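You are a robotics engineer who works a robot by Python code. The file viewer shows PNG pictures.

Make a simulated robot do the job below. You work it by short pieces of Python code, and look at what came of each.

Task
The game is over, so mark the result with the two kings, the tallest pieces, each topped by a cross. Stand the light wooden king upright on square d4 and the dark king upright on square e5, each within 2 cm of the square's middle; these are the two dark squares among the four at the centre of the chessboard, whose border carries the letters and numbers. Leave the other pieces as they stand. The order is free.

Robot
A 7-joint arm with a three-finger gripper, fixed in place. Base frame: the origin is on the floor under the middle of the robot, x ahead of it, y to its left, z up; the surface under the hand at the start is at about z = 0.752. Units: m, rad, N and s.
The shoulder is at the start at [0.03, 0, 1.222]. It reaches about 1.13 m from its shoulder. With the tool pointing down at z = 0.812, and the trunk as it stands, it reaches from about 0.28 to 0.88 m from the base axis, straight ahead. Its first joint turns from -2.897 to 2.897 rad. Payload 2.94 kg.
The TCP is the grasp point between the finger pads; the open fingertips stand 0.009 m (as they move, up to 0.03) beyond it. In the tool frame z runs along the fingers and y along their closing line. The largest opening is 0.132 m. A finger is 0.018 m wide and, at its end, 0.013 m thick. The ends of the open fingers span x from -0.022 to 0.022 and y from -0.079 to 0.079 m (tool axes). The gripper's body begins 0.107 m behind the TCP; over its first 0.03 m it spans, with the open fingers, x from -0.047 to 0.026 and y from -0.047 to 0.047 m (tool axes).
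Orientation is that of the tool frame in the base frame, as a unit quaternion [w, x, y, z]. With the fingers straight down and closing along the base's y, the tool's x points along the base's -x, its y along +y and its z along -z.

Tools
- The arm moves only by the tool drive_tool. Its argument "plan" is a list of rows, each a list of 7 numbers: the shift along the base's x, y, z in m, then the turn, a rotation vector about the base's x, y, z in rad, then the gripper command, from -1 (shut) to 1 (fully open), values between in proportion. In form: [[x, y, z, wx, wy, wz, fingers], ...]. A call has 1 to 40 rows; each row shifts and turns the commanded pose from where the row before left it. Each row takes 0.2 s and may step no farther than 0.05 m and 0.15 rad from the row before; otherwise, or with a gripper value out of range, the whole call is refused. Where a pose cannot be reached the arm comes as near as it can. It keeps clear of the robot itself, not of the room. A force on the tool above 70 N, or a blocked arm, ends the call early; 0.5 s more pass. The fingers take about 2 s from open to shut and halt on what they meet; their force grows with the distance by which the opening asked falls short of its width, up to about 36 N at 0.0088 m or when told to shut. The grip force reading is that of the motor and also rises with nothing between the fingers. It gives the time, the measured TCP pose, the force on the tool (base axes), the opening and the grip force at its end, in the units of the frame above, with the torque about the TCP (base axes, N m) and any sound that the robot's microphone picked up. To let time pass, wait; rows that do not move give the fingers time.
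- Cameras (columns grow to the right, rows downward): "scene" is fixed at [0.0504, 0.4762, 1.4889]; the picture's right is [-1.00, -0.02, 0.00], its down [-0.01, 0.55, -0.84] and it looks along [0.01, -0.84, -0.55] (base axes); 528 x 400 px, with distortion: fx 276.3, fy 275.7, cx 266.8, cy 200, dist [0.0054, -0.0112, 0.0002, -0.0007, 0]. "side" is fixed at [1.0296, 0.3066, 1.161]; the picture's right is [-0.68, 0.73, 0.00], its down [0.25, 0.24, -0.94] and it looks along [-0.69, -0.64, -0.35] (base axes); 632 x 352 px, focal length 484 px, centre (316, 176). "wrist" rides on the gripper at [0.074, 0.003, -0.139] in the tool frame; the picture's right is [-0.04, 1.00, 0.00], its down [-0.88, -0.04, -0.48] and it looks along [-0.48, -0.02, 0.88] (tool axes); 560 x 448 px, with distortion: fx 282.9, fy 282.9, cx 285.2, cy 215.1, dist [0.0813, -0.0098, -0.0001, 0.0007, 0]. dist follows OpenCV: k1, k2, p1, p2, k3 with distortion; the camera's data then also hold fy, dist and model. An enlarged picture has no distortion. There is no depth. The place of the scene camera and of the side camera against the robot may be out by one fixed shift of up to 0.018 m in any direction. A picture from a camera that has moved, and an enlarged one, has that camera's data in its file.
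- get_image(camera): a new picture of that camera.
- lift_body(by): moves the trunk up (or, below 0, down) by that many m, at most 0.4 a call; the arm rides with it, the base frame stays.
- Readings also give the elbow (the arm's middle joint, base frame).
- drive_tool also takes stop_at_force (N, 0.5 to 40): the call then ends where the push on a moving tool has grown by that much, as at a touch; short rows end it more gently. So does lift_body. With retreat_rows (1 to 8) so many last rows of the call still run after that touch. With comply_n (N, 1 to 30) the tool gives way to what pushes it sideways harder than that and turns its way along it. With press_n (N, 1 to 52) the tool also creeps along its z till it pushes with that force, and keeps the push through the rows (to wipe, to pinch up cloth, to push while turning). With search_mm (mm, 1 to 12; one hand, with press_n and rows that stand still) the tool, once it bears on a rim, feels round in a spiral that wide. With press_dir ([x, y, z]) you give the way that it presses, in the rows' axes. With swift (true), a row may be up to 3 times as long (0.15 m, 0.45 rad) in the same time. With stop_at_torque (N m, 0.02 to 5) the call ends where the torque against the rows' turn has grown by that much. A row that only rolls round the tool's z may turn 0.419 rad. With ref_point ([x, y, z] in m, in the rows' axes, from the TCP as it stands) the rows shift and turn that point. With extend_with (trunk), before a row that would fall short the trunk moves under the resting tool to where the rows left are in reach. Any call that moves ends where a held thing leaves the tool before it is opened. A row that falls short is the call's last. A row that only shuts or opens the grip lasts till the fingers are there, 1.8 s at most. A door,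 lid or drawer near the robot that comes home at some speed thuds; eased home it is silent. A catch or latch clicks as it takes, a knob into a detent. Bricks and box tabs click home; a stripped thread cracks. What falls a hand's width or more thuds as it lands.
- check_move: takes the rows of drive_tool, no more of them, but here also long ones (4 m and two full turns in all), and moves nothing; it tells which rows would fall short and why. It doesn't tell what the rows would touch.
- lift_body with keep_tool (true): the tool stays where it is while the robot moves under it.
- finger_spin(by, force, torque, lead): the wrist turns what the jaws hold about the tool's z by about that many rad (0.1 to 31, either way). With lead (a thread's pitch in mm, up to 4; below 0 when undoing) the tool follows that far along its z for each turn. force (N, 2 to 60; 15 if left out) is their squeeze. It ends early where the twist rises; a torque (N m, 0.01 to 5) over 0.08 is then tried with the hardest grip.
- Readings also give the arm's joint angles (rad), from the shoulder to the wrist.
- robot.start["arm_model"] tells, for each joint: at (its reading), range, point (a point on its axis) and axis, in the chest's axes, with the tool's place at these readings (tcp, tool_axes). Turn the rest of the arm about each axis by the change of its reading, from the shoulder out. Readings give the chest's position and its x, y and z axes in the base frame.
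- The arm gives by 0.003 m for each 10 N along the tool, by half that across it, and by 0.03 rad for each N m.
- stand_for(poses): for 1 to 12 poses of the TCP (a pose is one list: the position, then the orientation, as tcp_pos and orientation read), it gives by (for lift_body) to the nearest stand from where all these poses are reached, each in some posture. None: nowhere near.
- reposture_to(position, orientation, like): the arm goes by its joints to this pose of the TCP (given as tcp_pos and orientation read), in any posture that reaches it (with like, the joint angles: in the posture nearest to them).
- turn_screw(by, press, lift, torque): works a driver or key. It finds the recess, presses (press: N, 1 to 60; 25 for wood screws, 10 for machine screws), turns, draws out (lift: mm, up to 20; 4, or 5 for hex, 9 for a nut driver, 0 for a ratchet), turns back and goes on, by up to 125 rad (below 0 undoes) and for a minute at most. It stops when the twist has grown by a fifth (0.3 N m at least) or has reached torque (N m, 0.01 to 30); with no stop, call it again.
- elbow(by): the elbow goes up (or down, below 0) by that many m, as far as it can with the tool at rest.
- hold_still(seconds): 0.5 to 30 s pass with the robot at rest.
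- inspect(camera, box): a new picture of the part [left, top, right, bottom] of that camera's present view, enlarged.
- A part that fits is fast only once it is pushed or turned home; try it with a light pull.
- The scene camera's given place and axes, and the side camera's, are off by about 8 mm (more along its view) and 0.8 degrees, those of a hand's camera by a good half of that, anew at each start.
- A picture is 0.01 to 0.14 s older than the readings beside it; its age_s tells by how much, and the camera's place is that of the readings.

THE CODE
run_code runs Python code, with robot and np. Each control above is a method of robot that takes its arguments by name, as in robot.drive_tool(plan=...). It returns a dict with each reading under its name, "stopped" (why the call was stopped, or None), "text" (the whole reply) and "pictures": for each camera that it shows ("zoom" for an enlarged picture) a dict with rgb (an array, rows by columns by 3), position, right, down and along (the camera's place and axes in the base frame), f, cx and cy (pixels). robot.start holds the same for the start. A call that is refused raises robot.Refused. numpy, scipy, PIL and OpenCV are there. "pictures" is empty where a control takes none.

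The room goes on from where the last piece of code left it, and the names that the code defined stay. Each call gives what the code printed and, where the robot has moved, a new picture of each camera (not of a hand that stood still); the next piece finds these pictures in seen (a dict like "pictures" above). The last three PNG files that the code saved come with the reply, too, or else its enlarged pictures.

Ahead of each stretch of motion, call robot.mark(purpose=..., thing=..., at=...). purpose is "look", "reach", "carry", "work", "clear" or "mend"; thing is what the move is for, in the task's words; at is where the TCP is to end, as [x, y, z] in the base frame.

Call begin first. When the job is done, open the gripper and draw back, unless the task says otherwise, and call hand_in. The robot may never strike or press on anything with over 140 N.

Request:
begin()

```text
The code runs in /workdir/runs/start0.
t: 0.0
tcp_pos: [0.4792, -0.4707, 0.993]
orientation: [-0.001, -0.001, 1.0, 0.001]
ft_force: [-0.1, 0.3, -0.4]
torque: [-0.01, -0.01, -0.01]
opening: 0.1317
grasp_force: 0.1
joint angles: [0.81, 0.538, 0.377, 1.412, 0.002, 0.812, -0.812]
elbow: [0.2489, -0.2286, 1.5185]
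trunk travel left (down, up): [-0.286, 0.254]
chest position: [0.0056, -0.0036, 1.2201]
chest axes: [[1.0, 0.0, -0.0041], [0.0, 1.0, 0.0028], [0.0041, -0.0028, 1.0]]
at 0 s; pictures: scene, wrist, side
```

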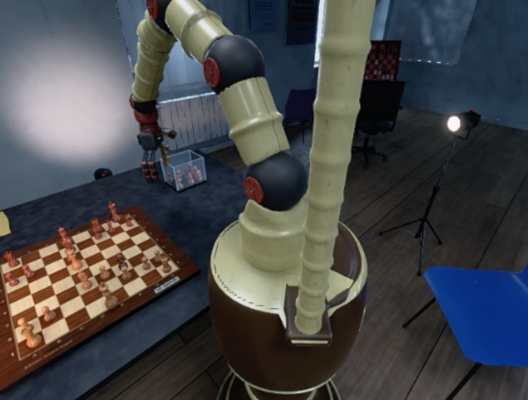

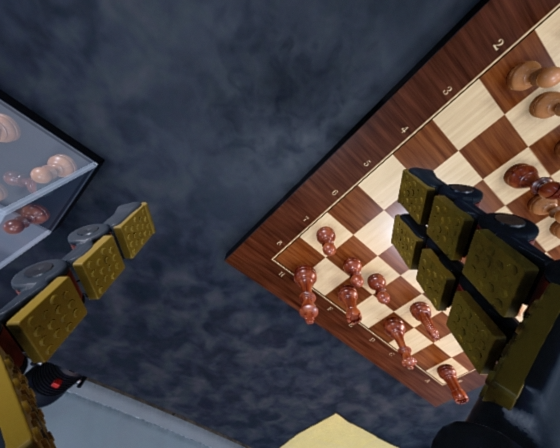

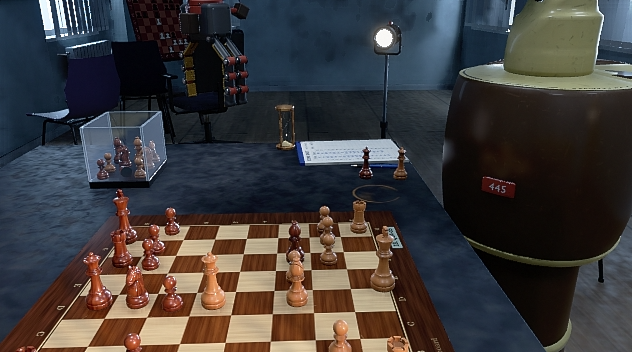

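```python
from PIL import Image
import cv2, json
print(robot.start.keys())
for k,v in robot.start['pictures'].items():
    print(k, {a:b for a,b in v.items() if a!='rgb'})
print(robot.start['arm_model'])
z1=robot.inspect(camera='side', box=[60,170,260,330])
z2=robot.inspect(camera='side', box=[240,170,440,330])
z3=robot.inspect(camera='scene', box=[0,190,210,390])
for z in (z1,z2,z3):
    print({a:(b if a!='rgb' else b.shape) for a,b in z['pictures']['zoom'].items()})
```

```text
dict_keys(['stopped', 'text', 't', 'tcp_pos', 'orientation', 'ft_force', 'torque', 'opening', 'grasp_force', 'joint angles', 'elbow', 'trunk travel left (down, up)', 'chest position', 'chest axes', 'pictures', 'arm_model'])
scene {'position': array([0.0504, 0.4762, 1.4889]), 'right': array([-0.9999, -0.0158,  0.    ]), 'down': array([-0.0086,  0.5463, -0.8375]), 'along': array([ 0.0133, -0.8374, -0.5464]), 'f': 276.3, 'cx': 266.8, 'cy': 200.0, 'fy': 275.7, 'dist': array([ 0.0054, -0.0112,  0.0002, -0.0007,  0.    ]), 'model': 'radial', 'age_s': 0.07}
wrist {'position': array([ 0.4052, -0.4697,  1.131 ]), 'right': array([4.430e-02, 9.991e-01, 6.000e-04]), 'down': array([ 0.8792, -0.0393,  0.4749]), 'along': array([ 0.4744, -0.0205, -0.88  ]), 'f': 282.9, 'cx': 285.2, 'cy': 215.1, 'fy': 282.9, 'dist': array([ 0.0813, -0.0098, -0.0001,  0.0007,  0.    ]), 'model': 'radial', 'age_s': 0.04}
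side {'position': array([1.0296, 0.3066, 1.161 ]), 'right': array([-0.6818,  0.7316,  0.    ]), 'down': array([ 0.2539,  0.2366, -0.9379]), 'along': array([-0.6861, -0.6394, -0.347 ]), 'f': 483.6, 'cx': 316.0, 'cy': 176.0, 'age_s': 0.089}
{'at': [0.81071, 0.53686, 0.37751, 1.41162, 0.00122, 0.8121, -0.81158], 'range': [[-2.86234, 2.86234], [-1.46608, 2.05949], [-0.45379, 1.65806], [0.03491, 2.56563], [-2.86234, 2.86234], [-2.00713, 2.00713], [-3.00197, 3.00197]], 'point': [[0.0257, 0.003, -0.1768], [0.025, 0.0035, 0.0012], [0.103, -0.0789, 0.1939], [0.2421, -0.2254, 0.2984], [0.3282, -0.3159, 0.2387], [0.4699, -0.4646, 0.0473], [0.4704, -0.4649, -0.0227]], 'axis': [[0.0041, -0.0028, -1.0], [0.7248, 0.689, 0.001], [0.7248, 0.689, 0.001], [0.7248, 0.689, 0.001], [0.5045, -0.5296, -0.6819], [0.7253, 0.6884, 0.0019], [0.0071, -0.0047, -1.0]], 'slides': [False, False, False, False, False, False, False], 'tcp': [0.4718, -0.4658, -0.2207], 'tool_axes': [[-1.0, 0.0, -0.0071], [0.0001, 1.0, -0.0047], [0.0071, -0.0047, -1.0]]}
{'position': array([1.0296, 0.3066, 1.161 ]), 'right': array([-0.6818,  0.7316,  0.    ]), 'down': array([ 0.2539,  0.2366, -0.9379]), 'along': array([-0.6861, -0.6394, -0.347 ]), 'f': 1063.8, 'cx': 659.2, 'cy': 13.2, 'age_s': 0.089, 'rgb': (352, 632, 3)}
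{'position': array([1.0296, 0.3066, 1.161 ]), 'right': array([-0.6818,  0.7316,  0.    ]), 'down': array([ 0.2539,  0.2366, -0.9379]), 'along': array([-0.6861, -0.6394, -0.347 ]), 'f': 1063.8, 'cx': 263.2, 'cy': 13.2, 'age_s': 0.089, 'rgb': (352, 632, 3)}
{'position': array([0.0504, 0.4762, 1.4889]), 'right': array([-0.9999, -0.0158,  0.    ]), 'down': array([-0.0086,  0.5463, -0.8375]), 'along': array([ 0.0133, -0.8374, -0.5464]), 'f': 543.1, 'cx': 535.2, 'cy': 19.8, 'age_s': 0.07, 'rgb': (399, 528, 3)}
at 0 s; pictures: 002_zoom.png, 003_zoom.png, 004_zoom.png
```

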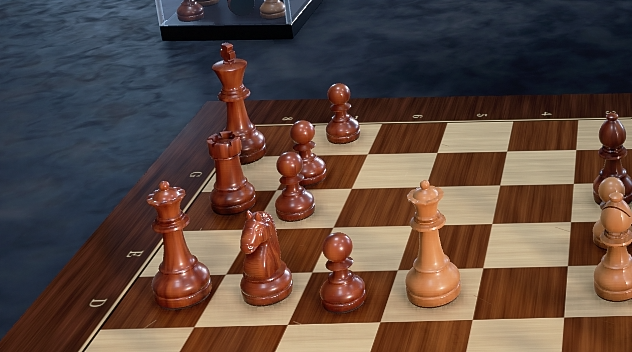

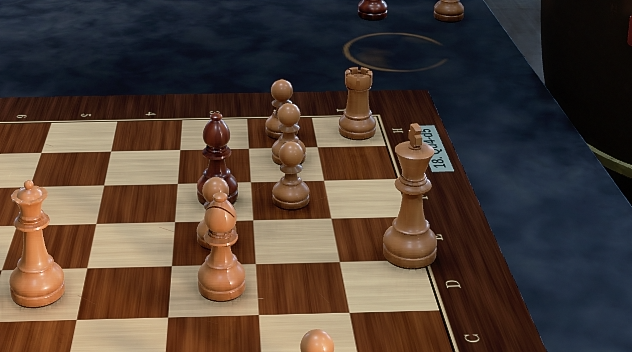

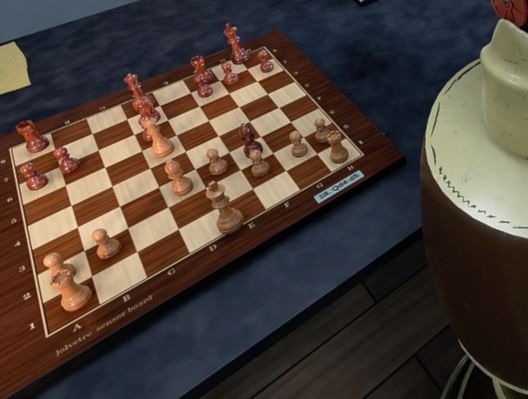

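```python
Z={}
def zoom(name,cam,box,scale=2):
    r=robot.inspect(camera=cam, box=box)['pictures']['zoom']
    Z[name]=r
    im=Image.fromarray(r['rgb'])
    im=im.resize((im.width*scale,im.height*scale),Image.BICUBIC)
    im.save(name+'.png')
    print(name,{a:(b if a!='rgb' else b.shape) for a,b in r.items()})
    return r
zoom('sc_a','scene',[0,270,120,360])
zoom('sc_b','scene',[80,230,200,320])
zoom('sc_c','scene',[40,190,160,280])
```

```text
sc_a {'position': array([0.0504, 0.4762, 1.4889]), 'right': array([-0.9999, -0.0158,  0.    ]), 'down': array([-0.0086,  0.5463, -0.8375]), 'along': array([ 0.0133, -0.8374, -0.5464]), 'f': 1187.9, 'cx': 1157.6, 'cy': -299.0, 'age_s': 0.07, 'rgb': (399, 528, 3)}
sc_b {'position': array([0.0504, 0.4762, 1.4889]), 'right': array([-0.9999, -0.0158,  0.    ]), 'down': array([-0.0086,  0.5463, -0.8375]), 'along': array([ 0.0133, -0.8374, -0.5464]), 'f': 1215.8, 'cx': 821.3, 'cy': -131.0, 'age_s': 0.07, 'rgb': (399, 528, 3)}
sc_c {'position': array([0.0504, 0.4762, 1.4889]), 'right': array([-0.9999, -0.0158,  0.    ]), 'down': array([-0.0086,  0.5463, -0.8375]), 'along': array([ 0.0133, -0.8374, -0.5464]), 'f': 1213.4, 'cx': 996.1, 'cy': 45.5, 'age_s': 0.07, 'rgb': (399, 528, 3)}
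at 0 s; pictures: sc_a.png, sc_b.png, sc_c.png
```

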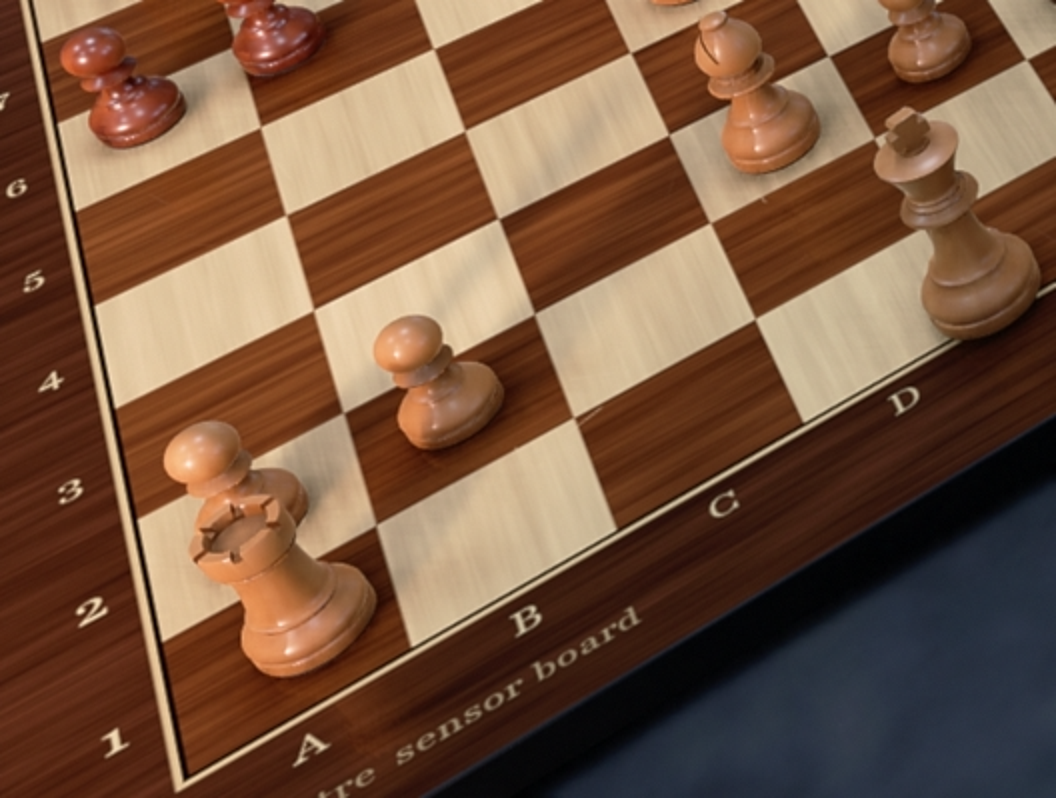

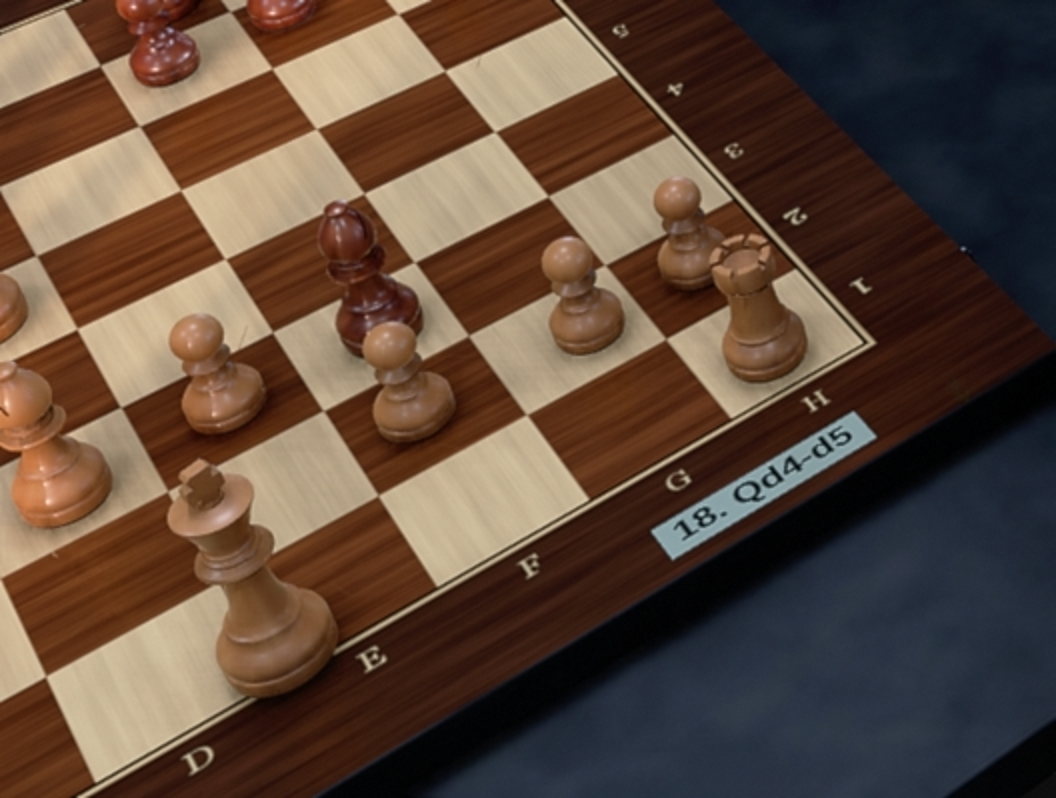

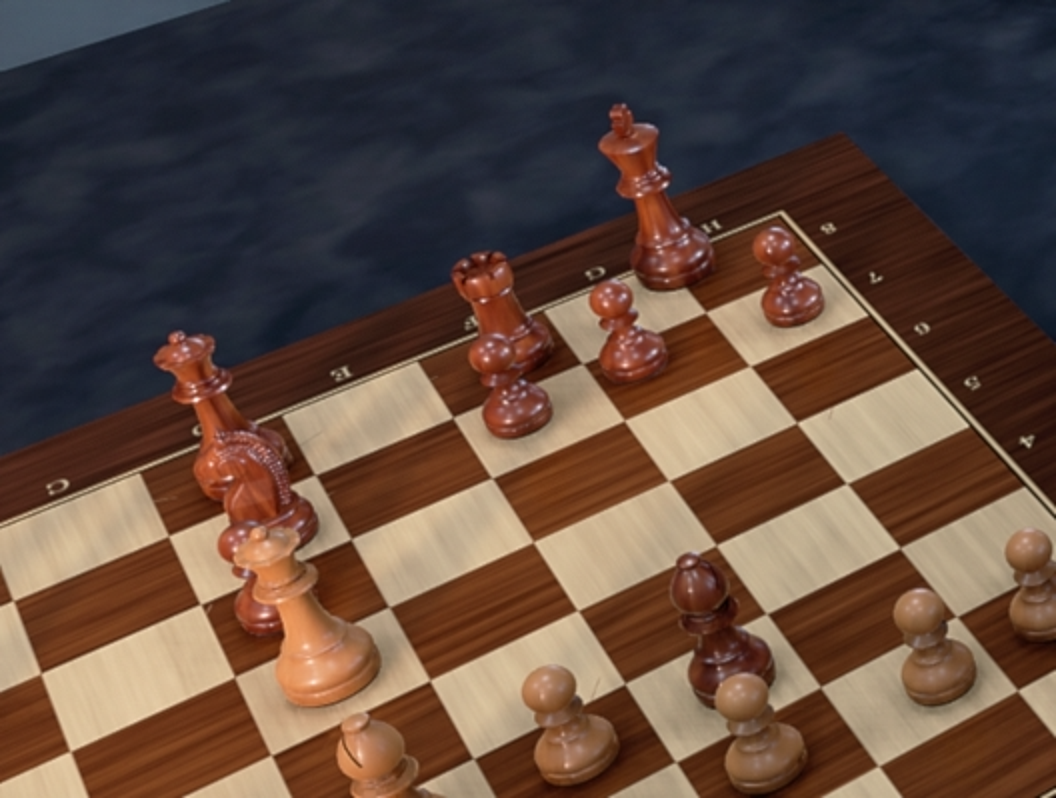

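```python
zoom('wr_a','wrist',[240,200,480,400])
zoom('wr_b','wrist',[360,20,560,230])
zoom('sd_a','side',[120,190,420,352])
```

```text
wr_a {'position': array([ 0.4052, -0.4697,  1.131 ]), 'right': array([4.430e-02, 9.991e-01, 6.000e-04]), 'down': array([ 0.8792, -0.0393,  0.4749]), 'along': array([ 0.4744, -0.0205, -0.88  ]), 'f': 649.0, 'cx': 115.9, 'cy': 34.4, 'age_s': 0.04, 'rgb': (445, 560, 3)}
wr_b {'position': array([ 0.4052, -0.4697,  1.131 ]), 'right': array([4.430e-02, 9.991e-01, 6.000e-04]), 'down': array([ 0.8792, -0.0393,  0.4749]), 'along': array([ 0.4744, -0.0205, -0.88  ]), 'f': 622.0, 'cx': -56.7, 'cy': 412.7, 'age_s': 0.04, 'rgb': (445, 560, 3)}
sd_a {'position': array([1.0296, 0.3066, 1.161 ]), 'right': array([-0.6818,  0.7316,  0.    ]), 'down': array([ 0.2539,  0.2366, -0.9379]), 'along': array([-0.6861, -0.6394, -0.347 ]), 'f': 1018.7, 'cx': 412.9, 'cy': -18.8, 'age_s': 0.089, 'rgb': (352, 632, 3)}
at 0 s; pictures: wr_a.png, wr_b.png, sd_a.png
```

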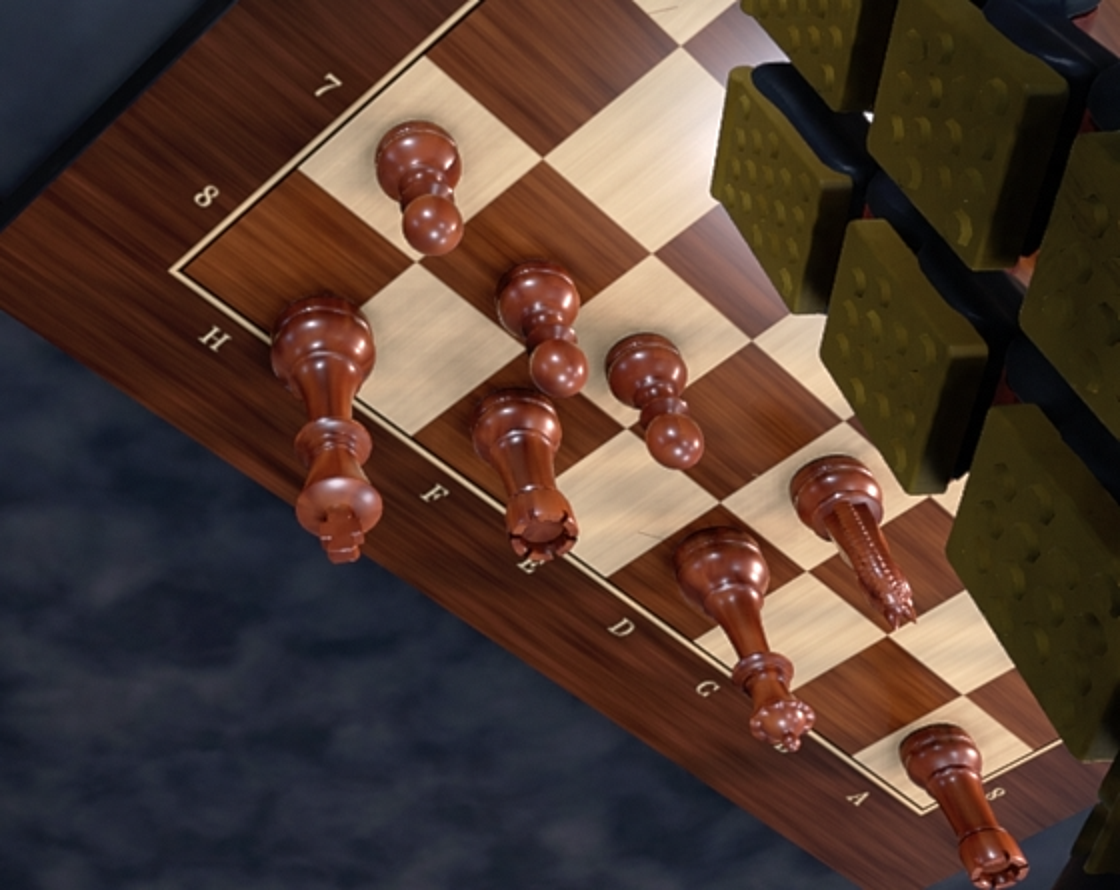

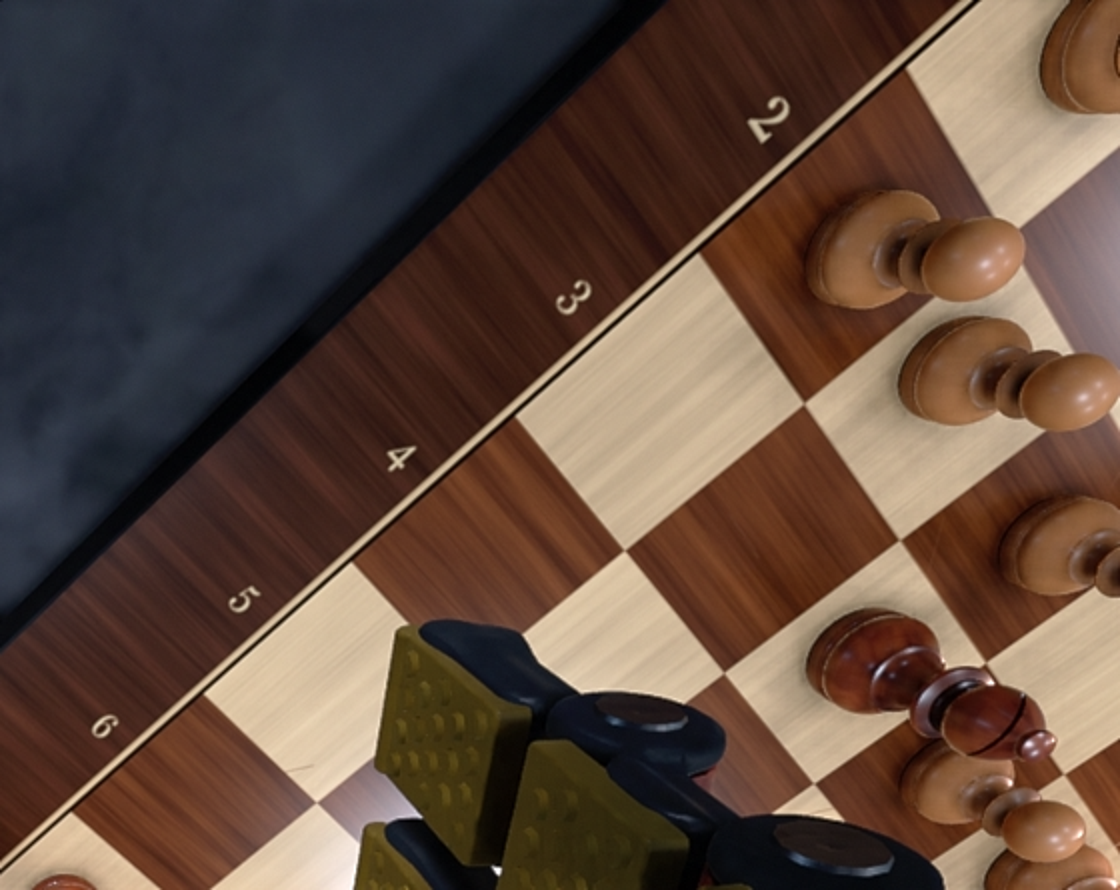

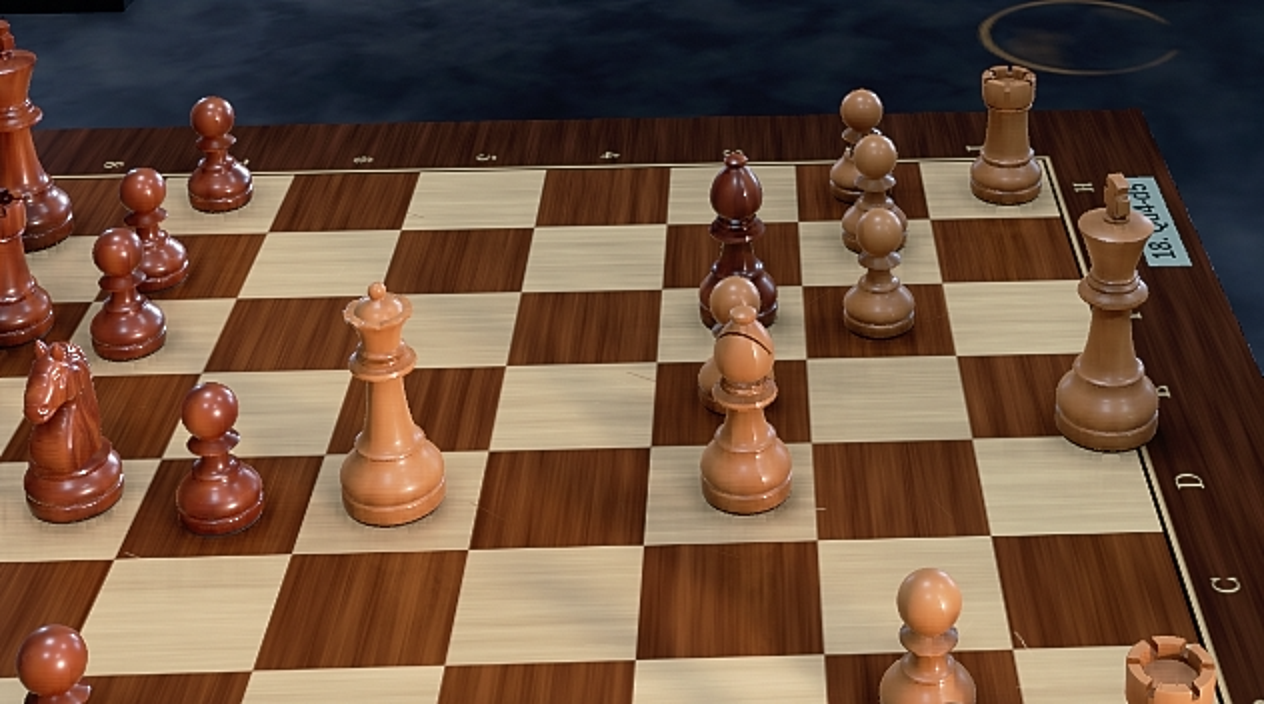

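```python
from scipy.optimize import least_squares
from scipy.spatial.transform import Rotation as Rot
pts={
'sc_a':{(1,1):(377,527),(2,1):(574,417),(3,1):(756,319),(2,2):(536,313),(3,2):(711,223),(1,2):(344,414),(1,3):(314,311),(2,3):(500,219),(3,3):(670,135),(1,4):(286,215),(2,4):(466,131),(4,3):(831,56),(1,5):(260,127),(2,5):(434,49)},
'sc_b':{(3,1):(47,679),(5,1):(379,496),(6,1):(527,415),(7,1):(667,339),(5,2):(324,410),(6,2):(469,336),(4,3):(122,408),(5,3):(273,333),(4,4):(78,330),(5,4):(226,259),(6,4):(366,193),(7,4):(497,131),(7,3):(550,197),(5,5):(182,190),(6,5):(318,129),(7,5):(447,71),(5,6):(141,127),(6,6):(274,69)},
'sc_c':{(4,5):(389,607),(4,4):(431,681),(5,5):(536,543),(5,4):(580,611),(6,5):(670,481),(7,5):(798,422),(7,4):(848,484),(5,6):(494,478),(4,6):(352,539),(6,6):(626,420),(7,6):(751,366),(2,5):(72,750),(3,5):(236,677),(7,7):(707,312)},
'wr_a':{(7,7):(419,262),(7,6):(543,158),(7,5):(680,46),(6,6):(652,253),(5,6):(753,340),(4,6):(845,421),(4,7):(721,502),(3,7):(807,571),(1,7):(963,695)},
'wr_b':{(7,2):(805,403),(7,3):(625,550),(6,2):(901,541),(6,3):(724,672),(5,3):(816,784),(7,5):(317,803)},
'sd_a':{(3,4):(469,549),(3,3):(644,545),(3,2):(818,540),(3,1):(991,536),(3,5):(292,554),(4,4):(489,451),(4,3):(651,447),(4,2):(812,443),(4,1):(973,439),(5,4):(507,365),(5,3):(657,361),(6,4):(522,292),(6,3):(663,288),(7,4):(535,227),(7,3):(667,224),(7,5):(401,230),(7,6):(267,233),(2,4):(445,664),(2,3):(636,660),(2,5):(254,670),(6,1):(942,283),(5,1):(957,356)}}
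obs={}
for n,d in pts.items():
    g=cv2.cvtColor(Z[n]['rgb'],cv2.COLOR_RGB2GRAY)
    c=np.array([[(u/2-0.25,v/2-0.25)] for u,v in d.values()],np.float32)
    c0=c.copy()
    cv2.cornerSubPix(g,c,(4,4),(-1,-1),(3,50,0.01))
    print(n,np.abs(c-c0).max())
    obs[n]=(np.array(list(d.keys()),float),c[:,0,:]+0.5)
def camR(c): 
    M=np.array([c['right'],c['down'],c['along']]).T
    u,s,vt=np.linalg.svd(M); return u@vt
def cam_corr(c,d):
    R=camR(c); return c['position']+R@d[:3], R@Rot.from_rotvec(d[3:]).as_matrix()
def proj(c,P,d=np.zeros(6)):
    p,R=cam_corr(c,d); q=(np.atleast_2d(P)-p)@R
    return np.c_[c['f']*q[:,0]/q[:,2]+c['cx'],c['f']*q[:,1]/q[:,2]+c['cy']]
def ray(c,uv,d=np.zeros(6)):
    p,R=cam_corr(c,d); v=R@np.array([(uv[0]-c['cx'])/c['f'],(uv[1]-c['cy'])/c['f'],1]); return p,v/np.linalg.norm(v)
def hit(c,uv,z,d=np.zeros(6)):
    p,v=ray(c,uv,d); return p+v*(z-p[2])/v[2]
def bpt(b,ij):
    ij=np.atleast_2d(ij)-4; ca,sa=np.cos(b[3]),np.sin(b[3])
    return np.c_[b[0]+b[4]*(ca*ij[:,0]-sa*ij[:,1]),b[1]+b[4]*(sa*ij[:,0]+ca*ij[:,1]),np.full(len(ij),b[2])]
idx={'sc':0,'sd':1,'wr':2}
def dd(x,n): k=idx[n[:2]]; return x[5+6*k:11+6*k]
def res(x):
    r=[]
    for n,(ij,uv) in obs.items():
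        r.append(((proj(Z[n],bpt(x[:5],ij),dd(x,n))-uv)/0.4).ravel())
    for n,sp,sr in (('sc',0.009,0.010),('sd',0.009,0.010),('wr',0.003,0.006)):
        d=dd(x,n); r+= [d[:3]/sp,d[3:]/sr]
    return np.concatenate(r)
x0=np.r_[0.62,-0.05,0.77,-2.4,0.055,np.zeros(18)]
s=least_squares(res,x0,x_scale=0.01); X=s.x
np.set_printoptions(precision=4,suppress=True)
print(X[:5],np.sqrt(np.diag(np.linalg.inv(s.jac.T@s.jac)))[:5]); print(X[5:].reshape(3,6))
for n,(ij,uv) in obs.items(): print(n,np.sqrt(((proj(Z[n],bpt(X[:5],ij),dd(X,n))-uv)**2).mean()))
print('d4',bpt(X,[3.5,3.5]),'e5',bpt(X,[4.5,4.5]))
zoom('sd_lk','side',[345,220,420,296],3)
zoom('sd_dk','side',[90,183,160,250],3)
zoom('sd_hand','side',[160,0,270,120],2)
```

```text
sc_a 1.2550354
sc_b 1.3435669
sc_c 1.350647
wr_a 0.91760254
wr_b 1.1517944
sd_a 0.9995117
[ 0.6703 -0.185   0.7817 -2.3594  0.0548] [0.0032 0.003  0.0038 0.0038 0.0004]
[[ 0.0054 -0.0062 -0.0035  0.0014 -0.0021 -0.0025]
 [-0.0044 -0.0109  0.0002  0.0086  0.0068  0.0047]
 [ 0.0007 -0.0004  0.0019 -0.0021  0.0039  0.0009]]
sc_a 0.1377161033013603
sc_b 0.11141533549000486
sc_c 0.12393312361980952
wr_a 0.1787586986385199
wr_b 0.1597889436381878
sd_a 0.11524616882184213
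d4 [[ 0.6704 -0.1462  0.7817]] e5 [[ 0.6701 -0.2237  0.7817]]
sd_lk {'position': array([1.0296, 0.3066, 1.161 ]), 'right': array([-0.6818,  0.7316,  0.    ]), 'down': array([ 0.2539,  0.2366, -0.9379]), 'along': array([-0.6861, -0.6394, -0.347 ]), 'f': 2239.6, 'cx': 8.0, 'cy': -203.8, 'age_s': 0.089, 'rgb': (352, 632, 3)}
sd_dk {'position': array([1.0296, 0.3066, 1.161 ]), 'right': array([-0.6818,  0.7316,  0.    ]), 'down': array([ 0.2539,  0.2366, -0.9379]), 'along': array([-0.6861, -0.6394, -0.347 ]), 'f': 2540.5, 'cx': 1319.5, 'cy': -36.8, 'age_s': 0.089, 'rgb': (352, 632, 3)}
sd_hand {'position': array([1.0296, 0.3066, 1.161 ]), 'right': array([-0.6818,  0.7316,  0.    ]), 'down': array([ 0.2539,  0.2366, -0.9379]), 'along': array([-0.6861, -0.6394, -0.347 ]), 'f': 1418.4, 'cx': 612.3, 'cy': 516.3, 'age_s': 0.089, 'rgb': (352, 632, 3)}
at 0 s; pictures: sd_lk.png, sd_dk.png, sd_hand.png
```

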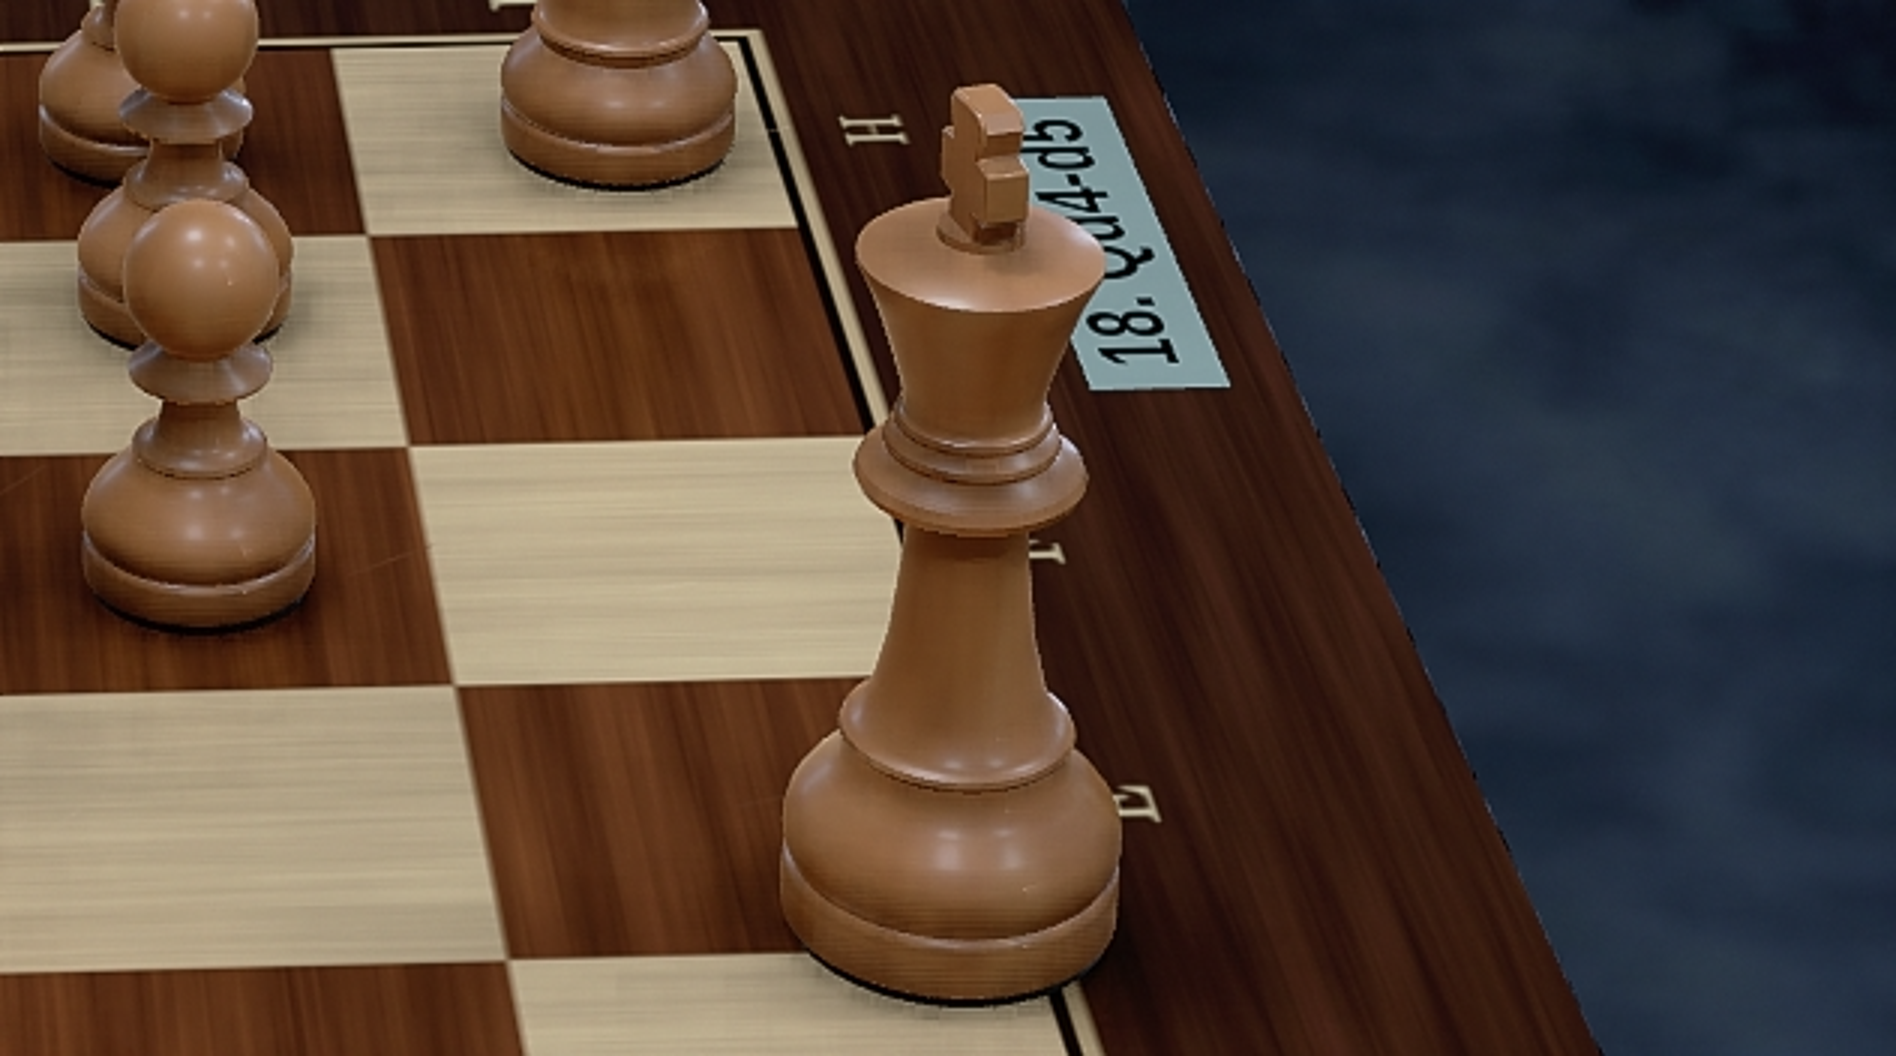

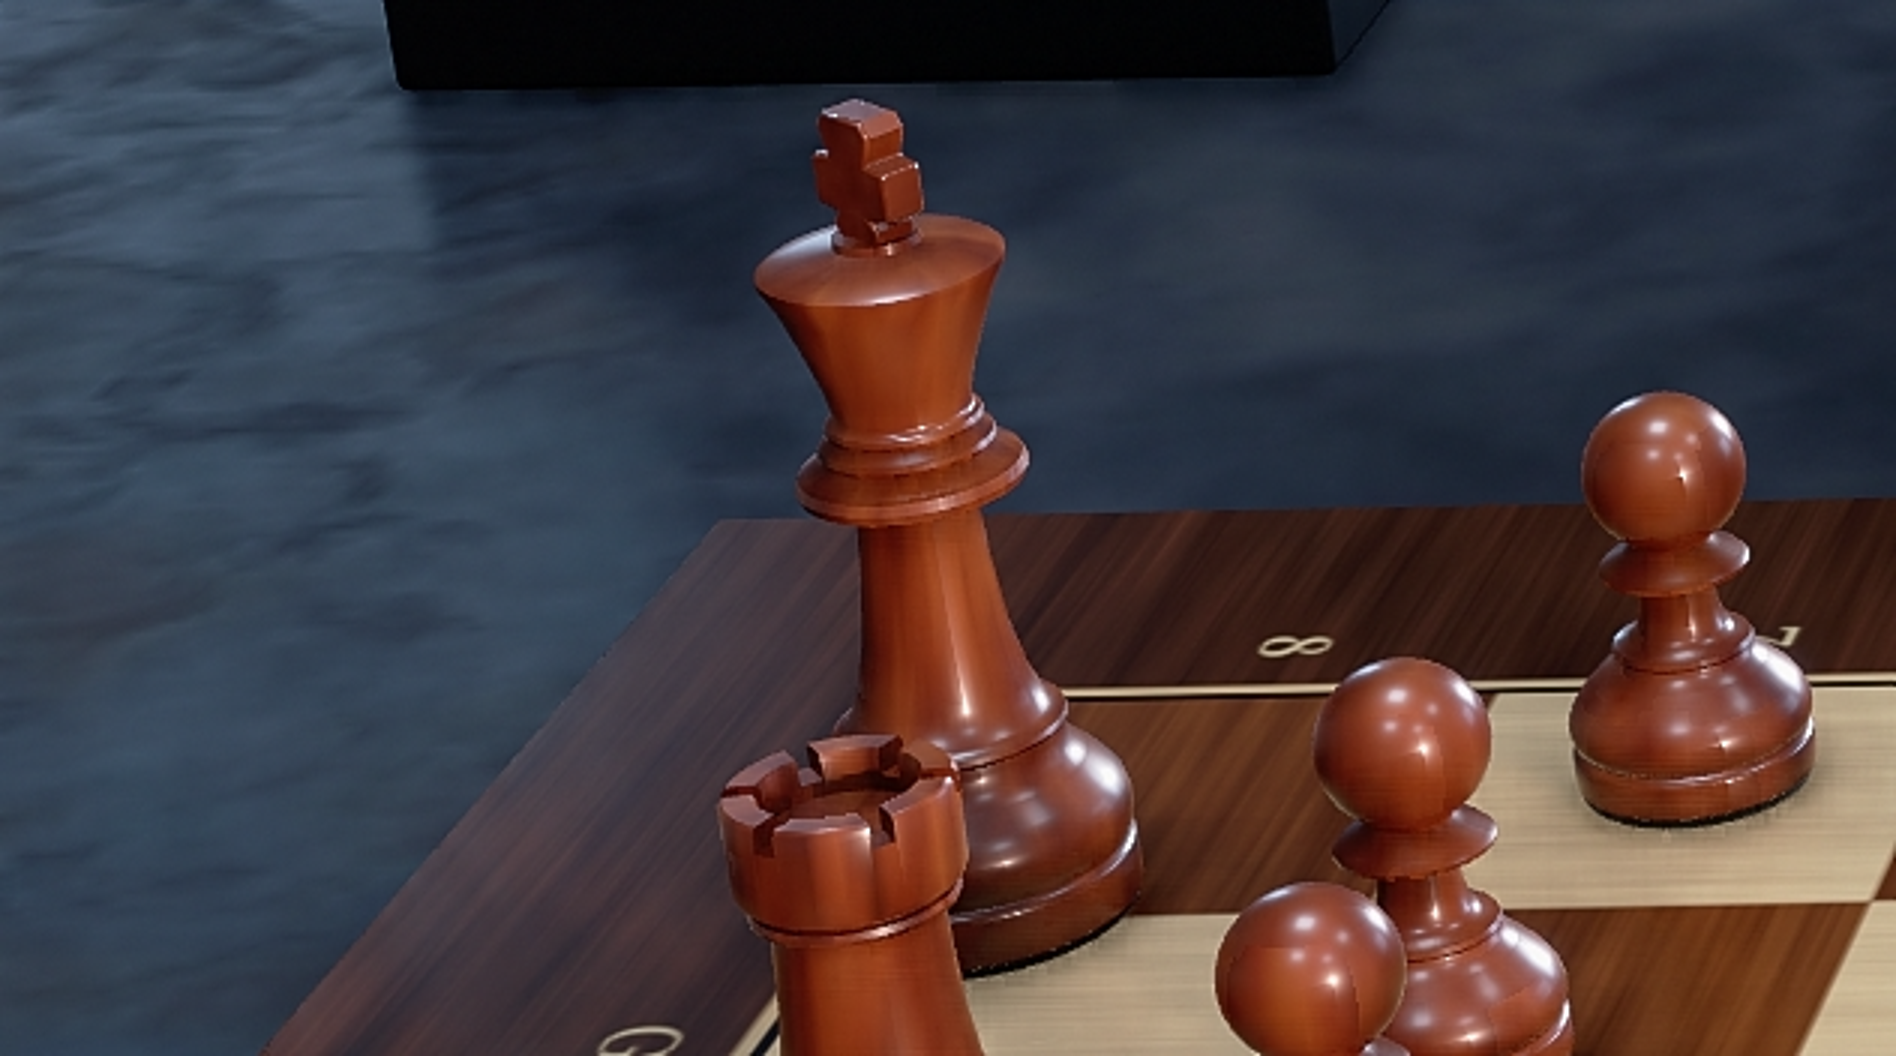

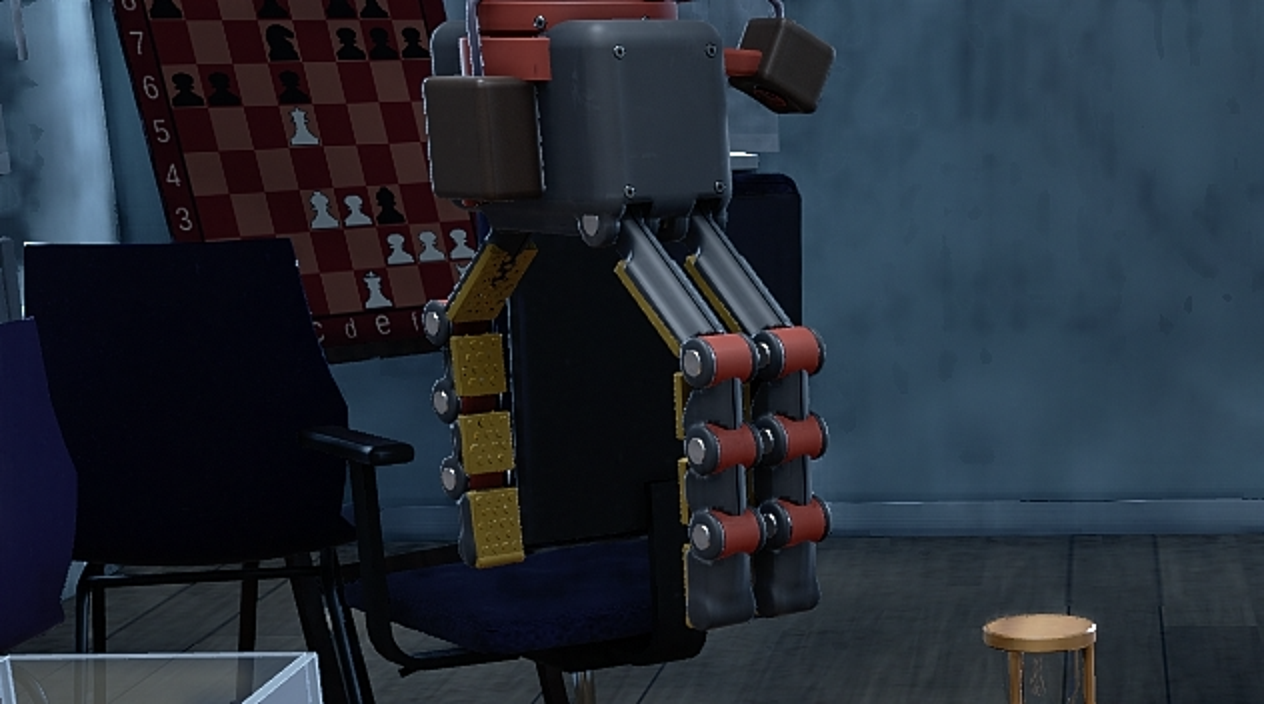

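```python
def tri(L):
    A=np.zeros((3,3));b=np.zeros(3);rs=[]
    for n,uv,sc in L:
        p,v=ray(Z[n],np.array(uv)/sc,dd(X,n));M=np.eye(3)-np.outer(v,v);A+=M;b+=M@p;rs.append((p,M))
    P=np.linalg.solve(A,b);return P,np.array([np.linalg.norm(M@(P-p)) for p,M in rs])
LKobs=[('sd_lk',(981,255),3),('sc_b',(210.5,504),2),('sc_a',(916,152),2)]
DKobs=[('sd_dk',(879.5,260),3),('wr_a',(339.5,507),2),('sc_c',(628.5,140),2)]
LK=tri(LKobs);DK=tri(DKobs);print(LK,DK)
print(tri([('sd_lk',(985,93),3),('sc_b',(198,468),2)]))
def prof(n,P,uvc,w,sc):
    p,v=ray(Z[n],np.array(uvc)/sc,dd(X,n)); t=(P[:2]-p[:2])@v[:2]/(v[:2]@v[:2]); Q=p+t*v
    depth=(Q-p)@Z[n]['along']
    return round(Q[2]-X[2],4), round(w/sc*depth/Z[n]['f'],4)
for nm,uv,w in [('top',(985,93),50),('crown',(981,255),250),('neck',(973,412),148),('collar',(970.5,472),235),('stem',(967,540),126),('ring',(957,722),235),('base',(951,830),340)]:
    print(nm,prof('sd_lk',LK[0],uv,w,3))
Q=tri([('sd_a',(377,290),2),('sc_c',(258,533),2)]);print('queen top',Q)
B=tri([('sd_a',(742,312),2),('sc_a',(711,21),2),('sc_c',(355,721),2)]);print('bishop top',B)
Pw=tri([('sd_a',(735,299),2),('sc_b',(197,338),2)]);print('pawn e3 head',Pw)
Rk=tri([('sd_dk',(840,785),3),('sc_c',(481,267),2),('wr_a',(544,535),2)]);print('rook f8',Rk)
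Bd=tri([('sd_a',(736,158),2),('sc_b',(336,209),2),('wr_b',(1037,743),2)]);print('bishop f3',Bd)
zoom('wr_f1','wrist',[0,170,200,370],2)
zoom('wr_f2','wrist',[370,150,560,400],2)
zoom('sc_hand','scene',[115,105,195,195],2)
```

```text
(array([ 0.5172, -0.0393,  0.8591]), array([0.    , 0.0002, 0.0003])) (array([ 0.6984, -0.4492,  0.8589]), array([0.0004, 0.0002, 0.0002]))
(array([ 0.5162, -0.0402,  0.8762]), array([0.0004, 0.0004]))
top (np.float64(0.0955), np.float64(0.005))
crown (np.float64(0.0775), np.float64(0.0252))
neck (np.float64(0.0597), np.float64(0.0151))
collar (np.float64(0.0528), np.float64(0.024))
stem (np.float64(0.045), np.float64(0.0129))
ring (np.float64(0.0236), np.float64(0.0243))
base (np.float64(0.0107), np.float64(0.0354))
queen top (array([ 0.7085, -0.1855,  0.8589]), array([0.0002, 0.0002]))
bishop top (array([ 0.6281, -0.1044,  0.8479]), array([0.0002, 0.0005, 0.0003]))
pawn e3 head (array([ 0.5899, -0.1461,  0.8208]), array([0.0005, 0.0005]))
rook f8 (array([ 0.7397, -0.382 ,  0.8348]), array([0.0002, 0.0002, 0.0001]))
bishop f3 (array([ 0.5486, -0.1861,  0.8476]), array([0.0005, 0.0005, 0.0005]))
wr_f1 {'position': array([ 0.4052, -0.4697,  1.131 ]), 'right': array([0.0443, 0.9991, 0.0006]), 'down': array([ 0.8792, -0.0393,  0.4749]), 'along': array([ 0.4744, -0.0205, -0.88  ]), 'f': 645.0, 'cx': 639.4, 'cy': 101.8, 'age_s': 0.04, 'rgb': (445, 560, 3)}
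wr_f2 {'position': array([ 0.4052, -0.4697,  1.131 ]), 'right': array([0.0443, 0.9991, 0.0006]), 'down': array([ 0.8792, -0.0393,  0.4749]), 'along': array([ 0.4744, -0.0205, -0.88  ]), 'f': 519.3, 'cx': 45.2, 'cy': 118.0, 'age_s': 0.04, 'rgb': (445, 560, 3)}
sc_hand {'position': array([0.0504, 0.4762, 1.4889]), 'right': array([-0.9999, -0.0158,  0.    ]), 'down': array([-0.0086,  0.5463, -0.8375]), 'along': array([ 0.0133, -0.8374, -0.5464]), 'f': 1223.2, 'cx': 757.9, 'cy': 421.2, 'age_s': 0.07, 'rgb': (399, 528, 3)}
at 0 s; pictures: wr_f1.png, wr_f2.png, sc_hand.png
```

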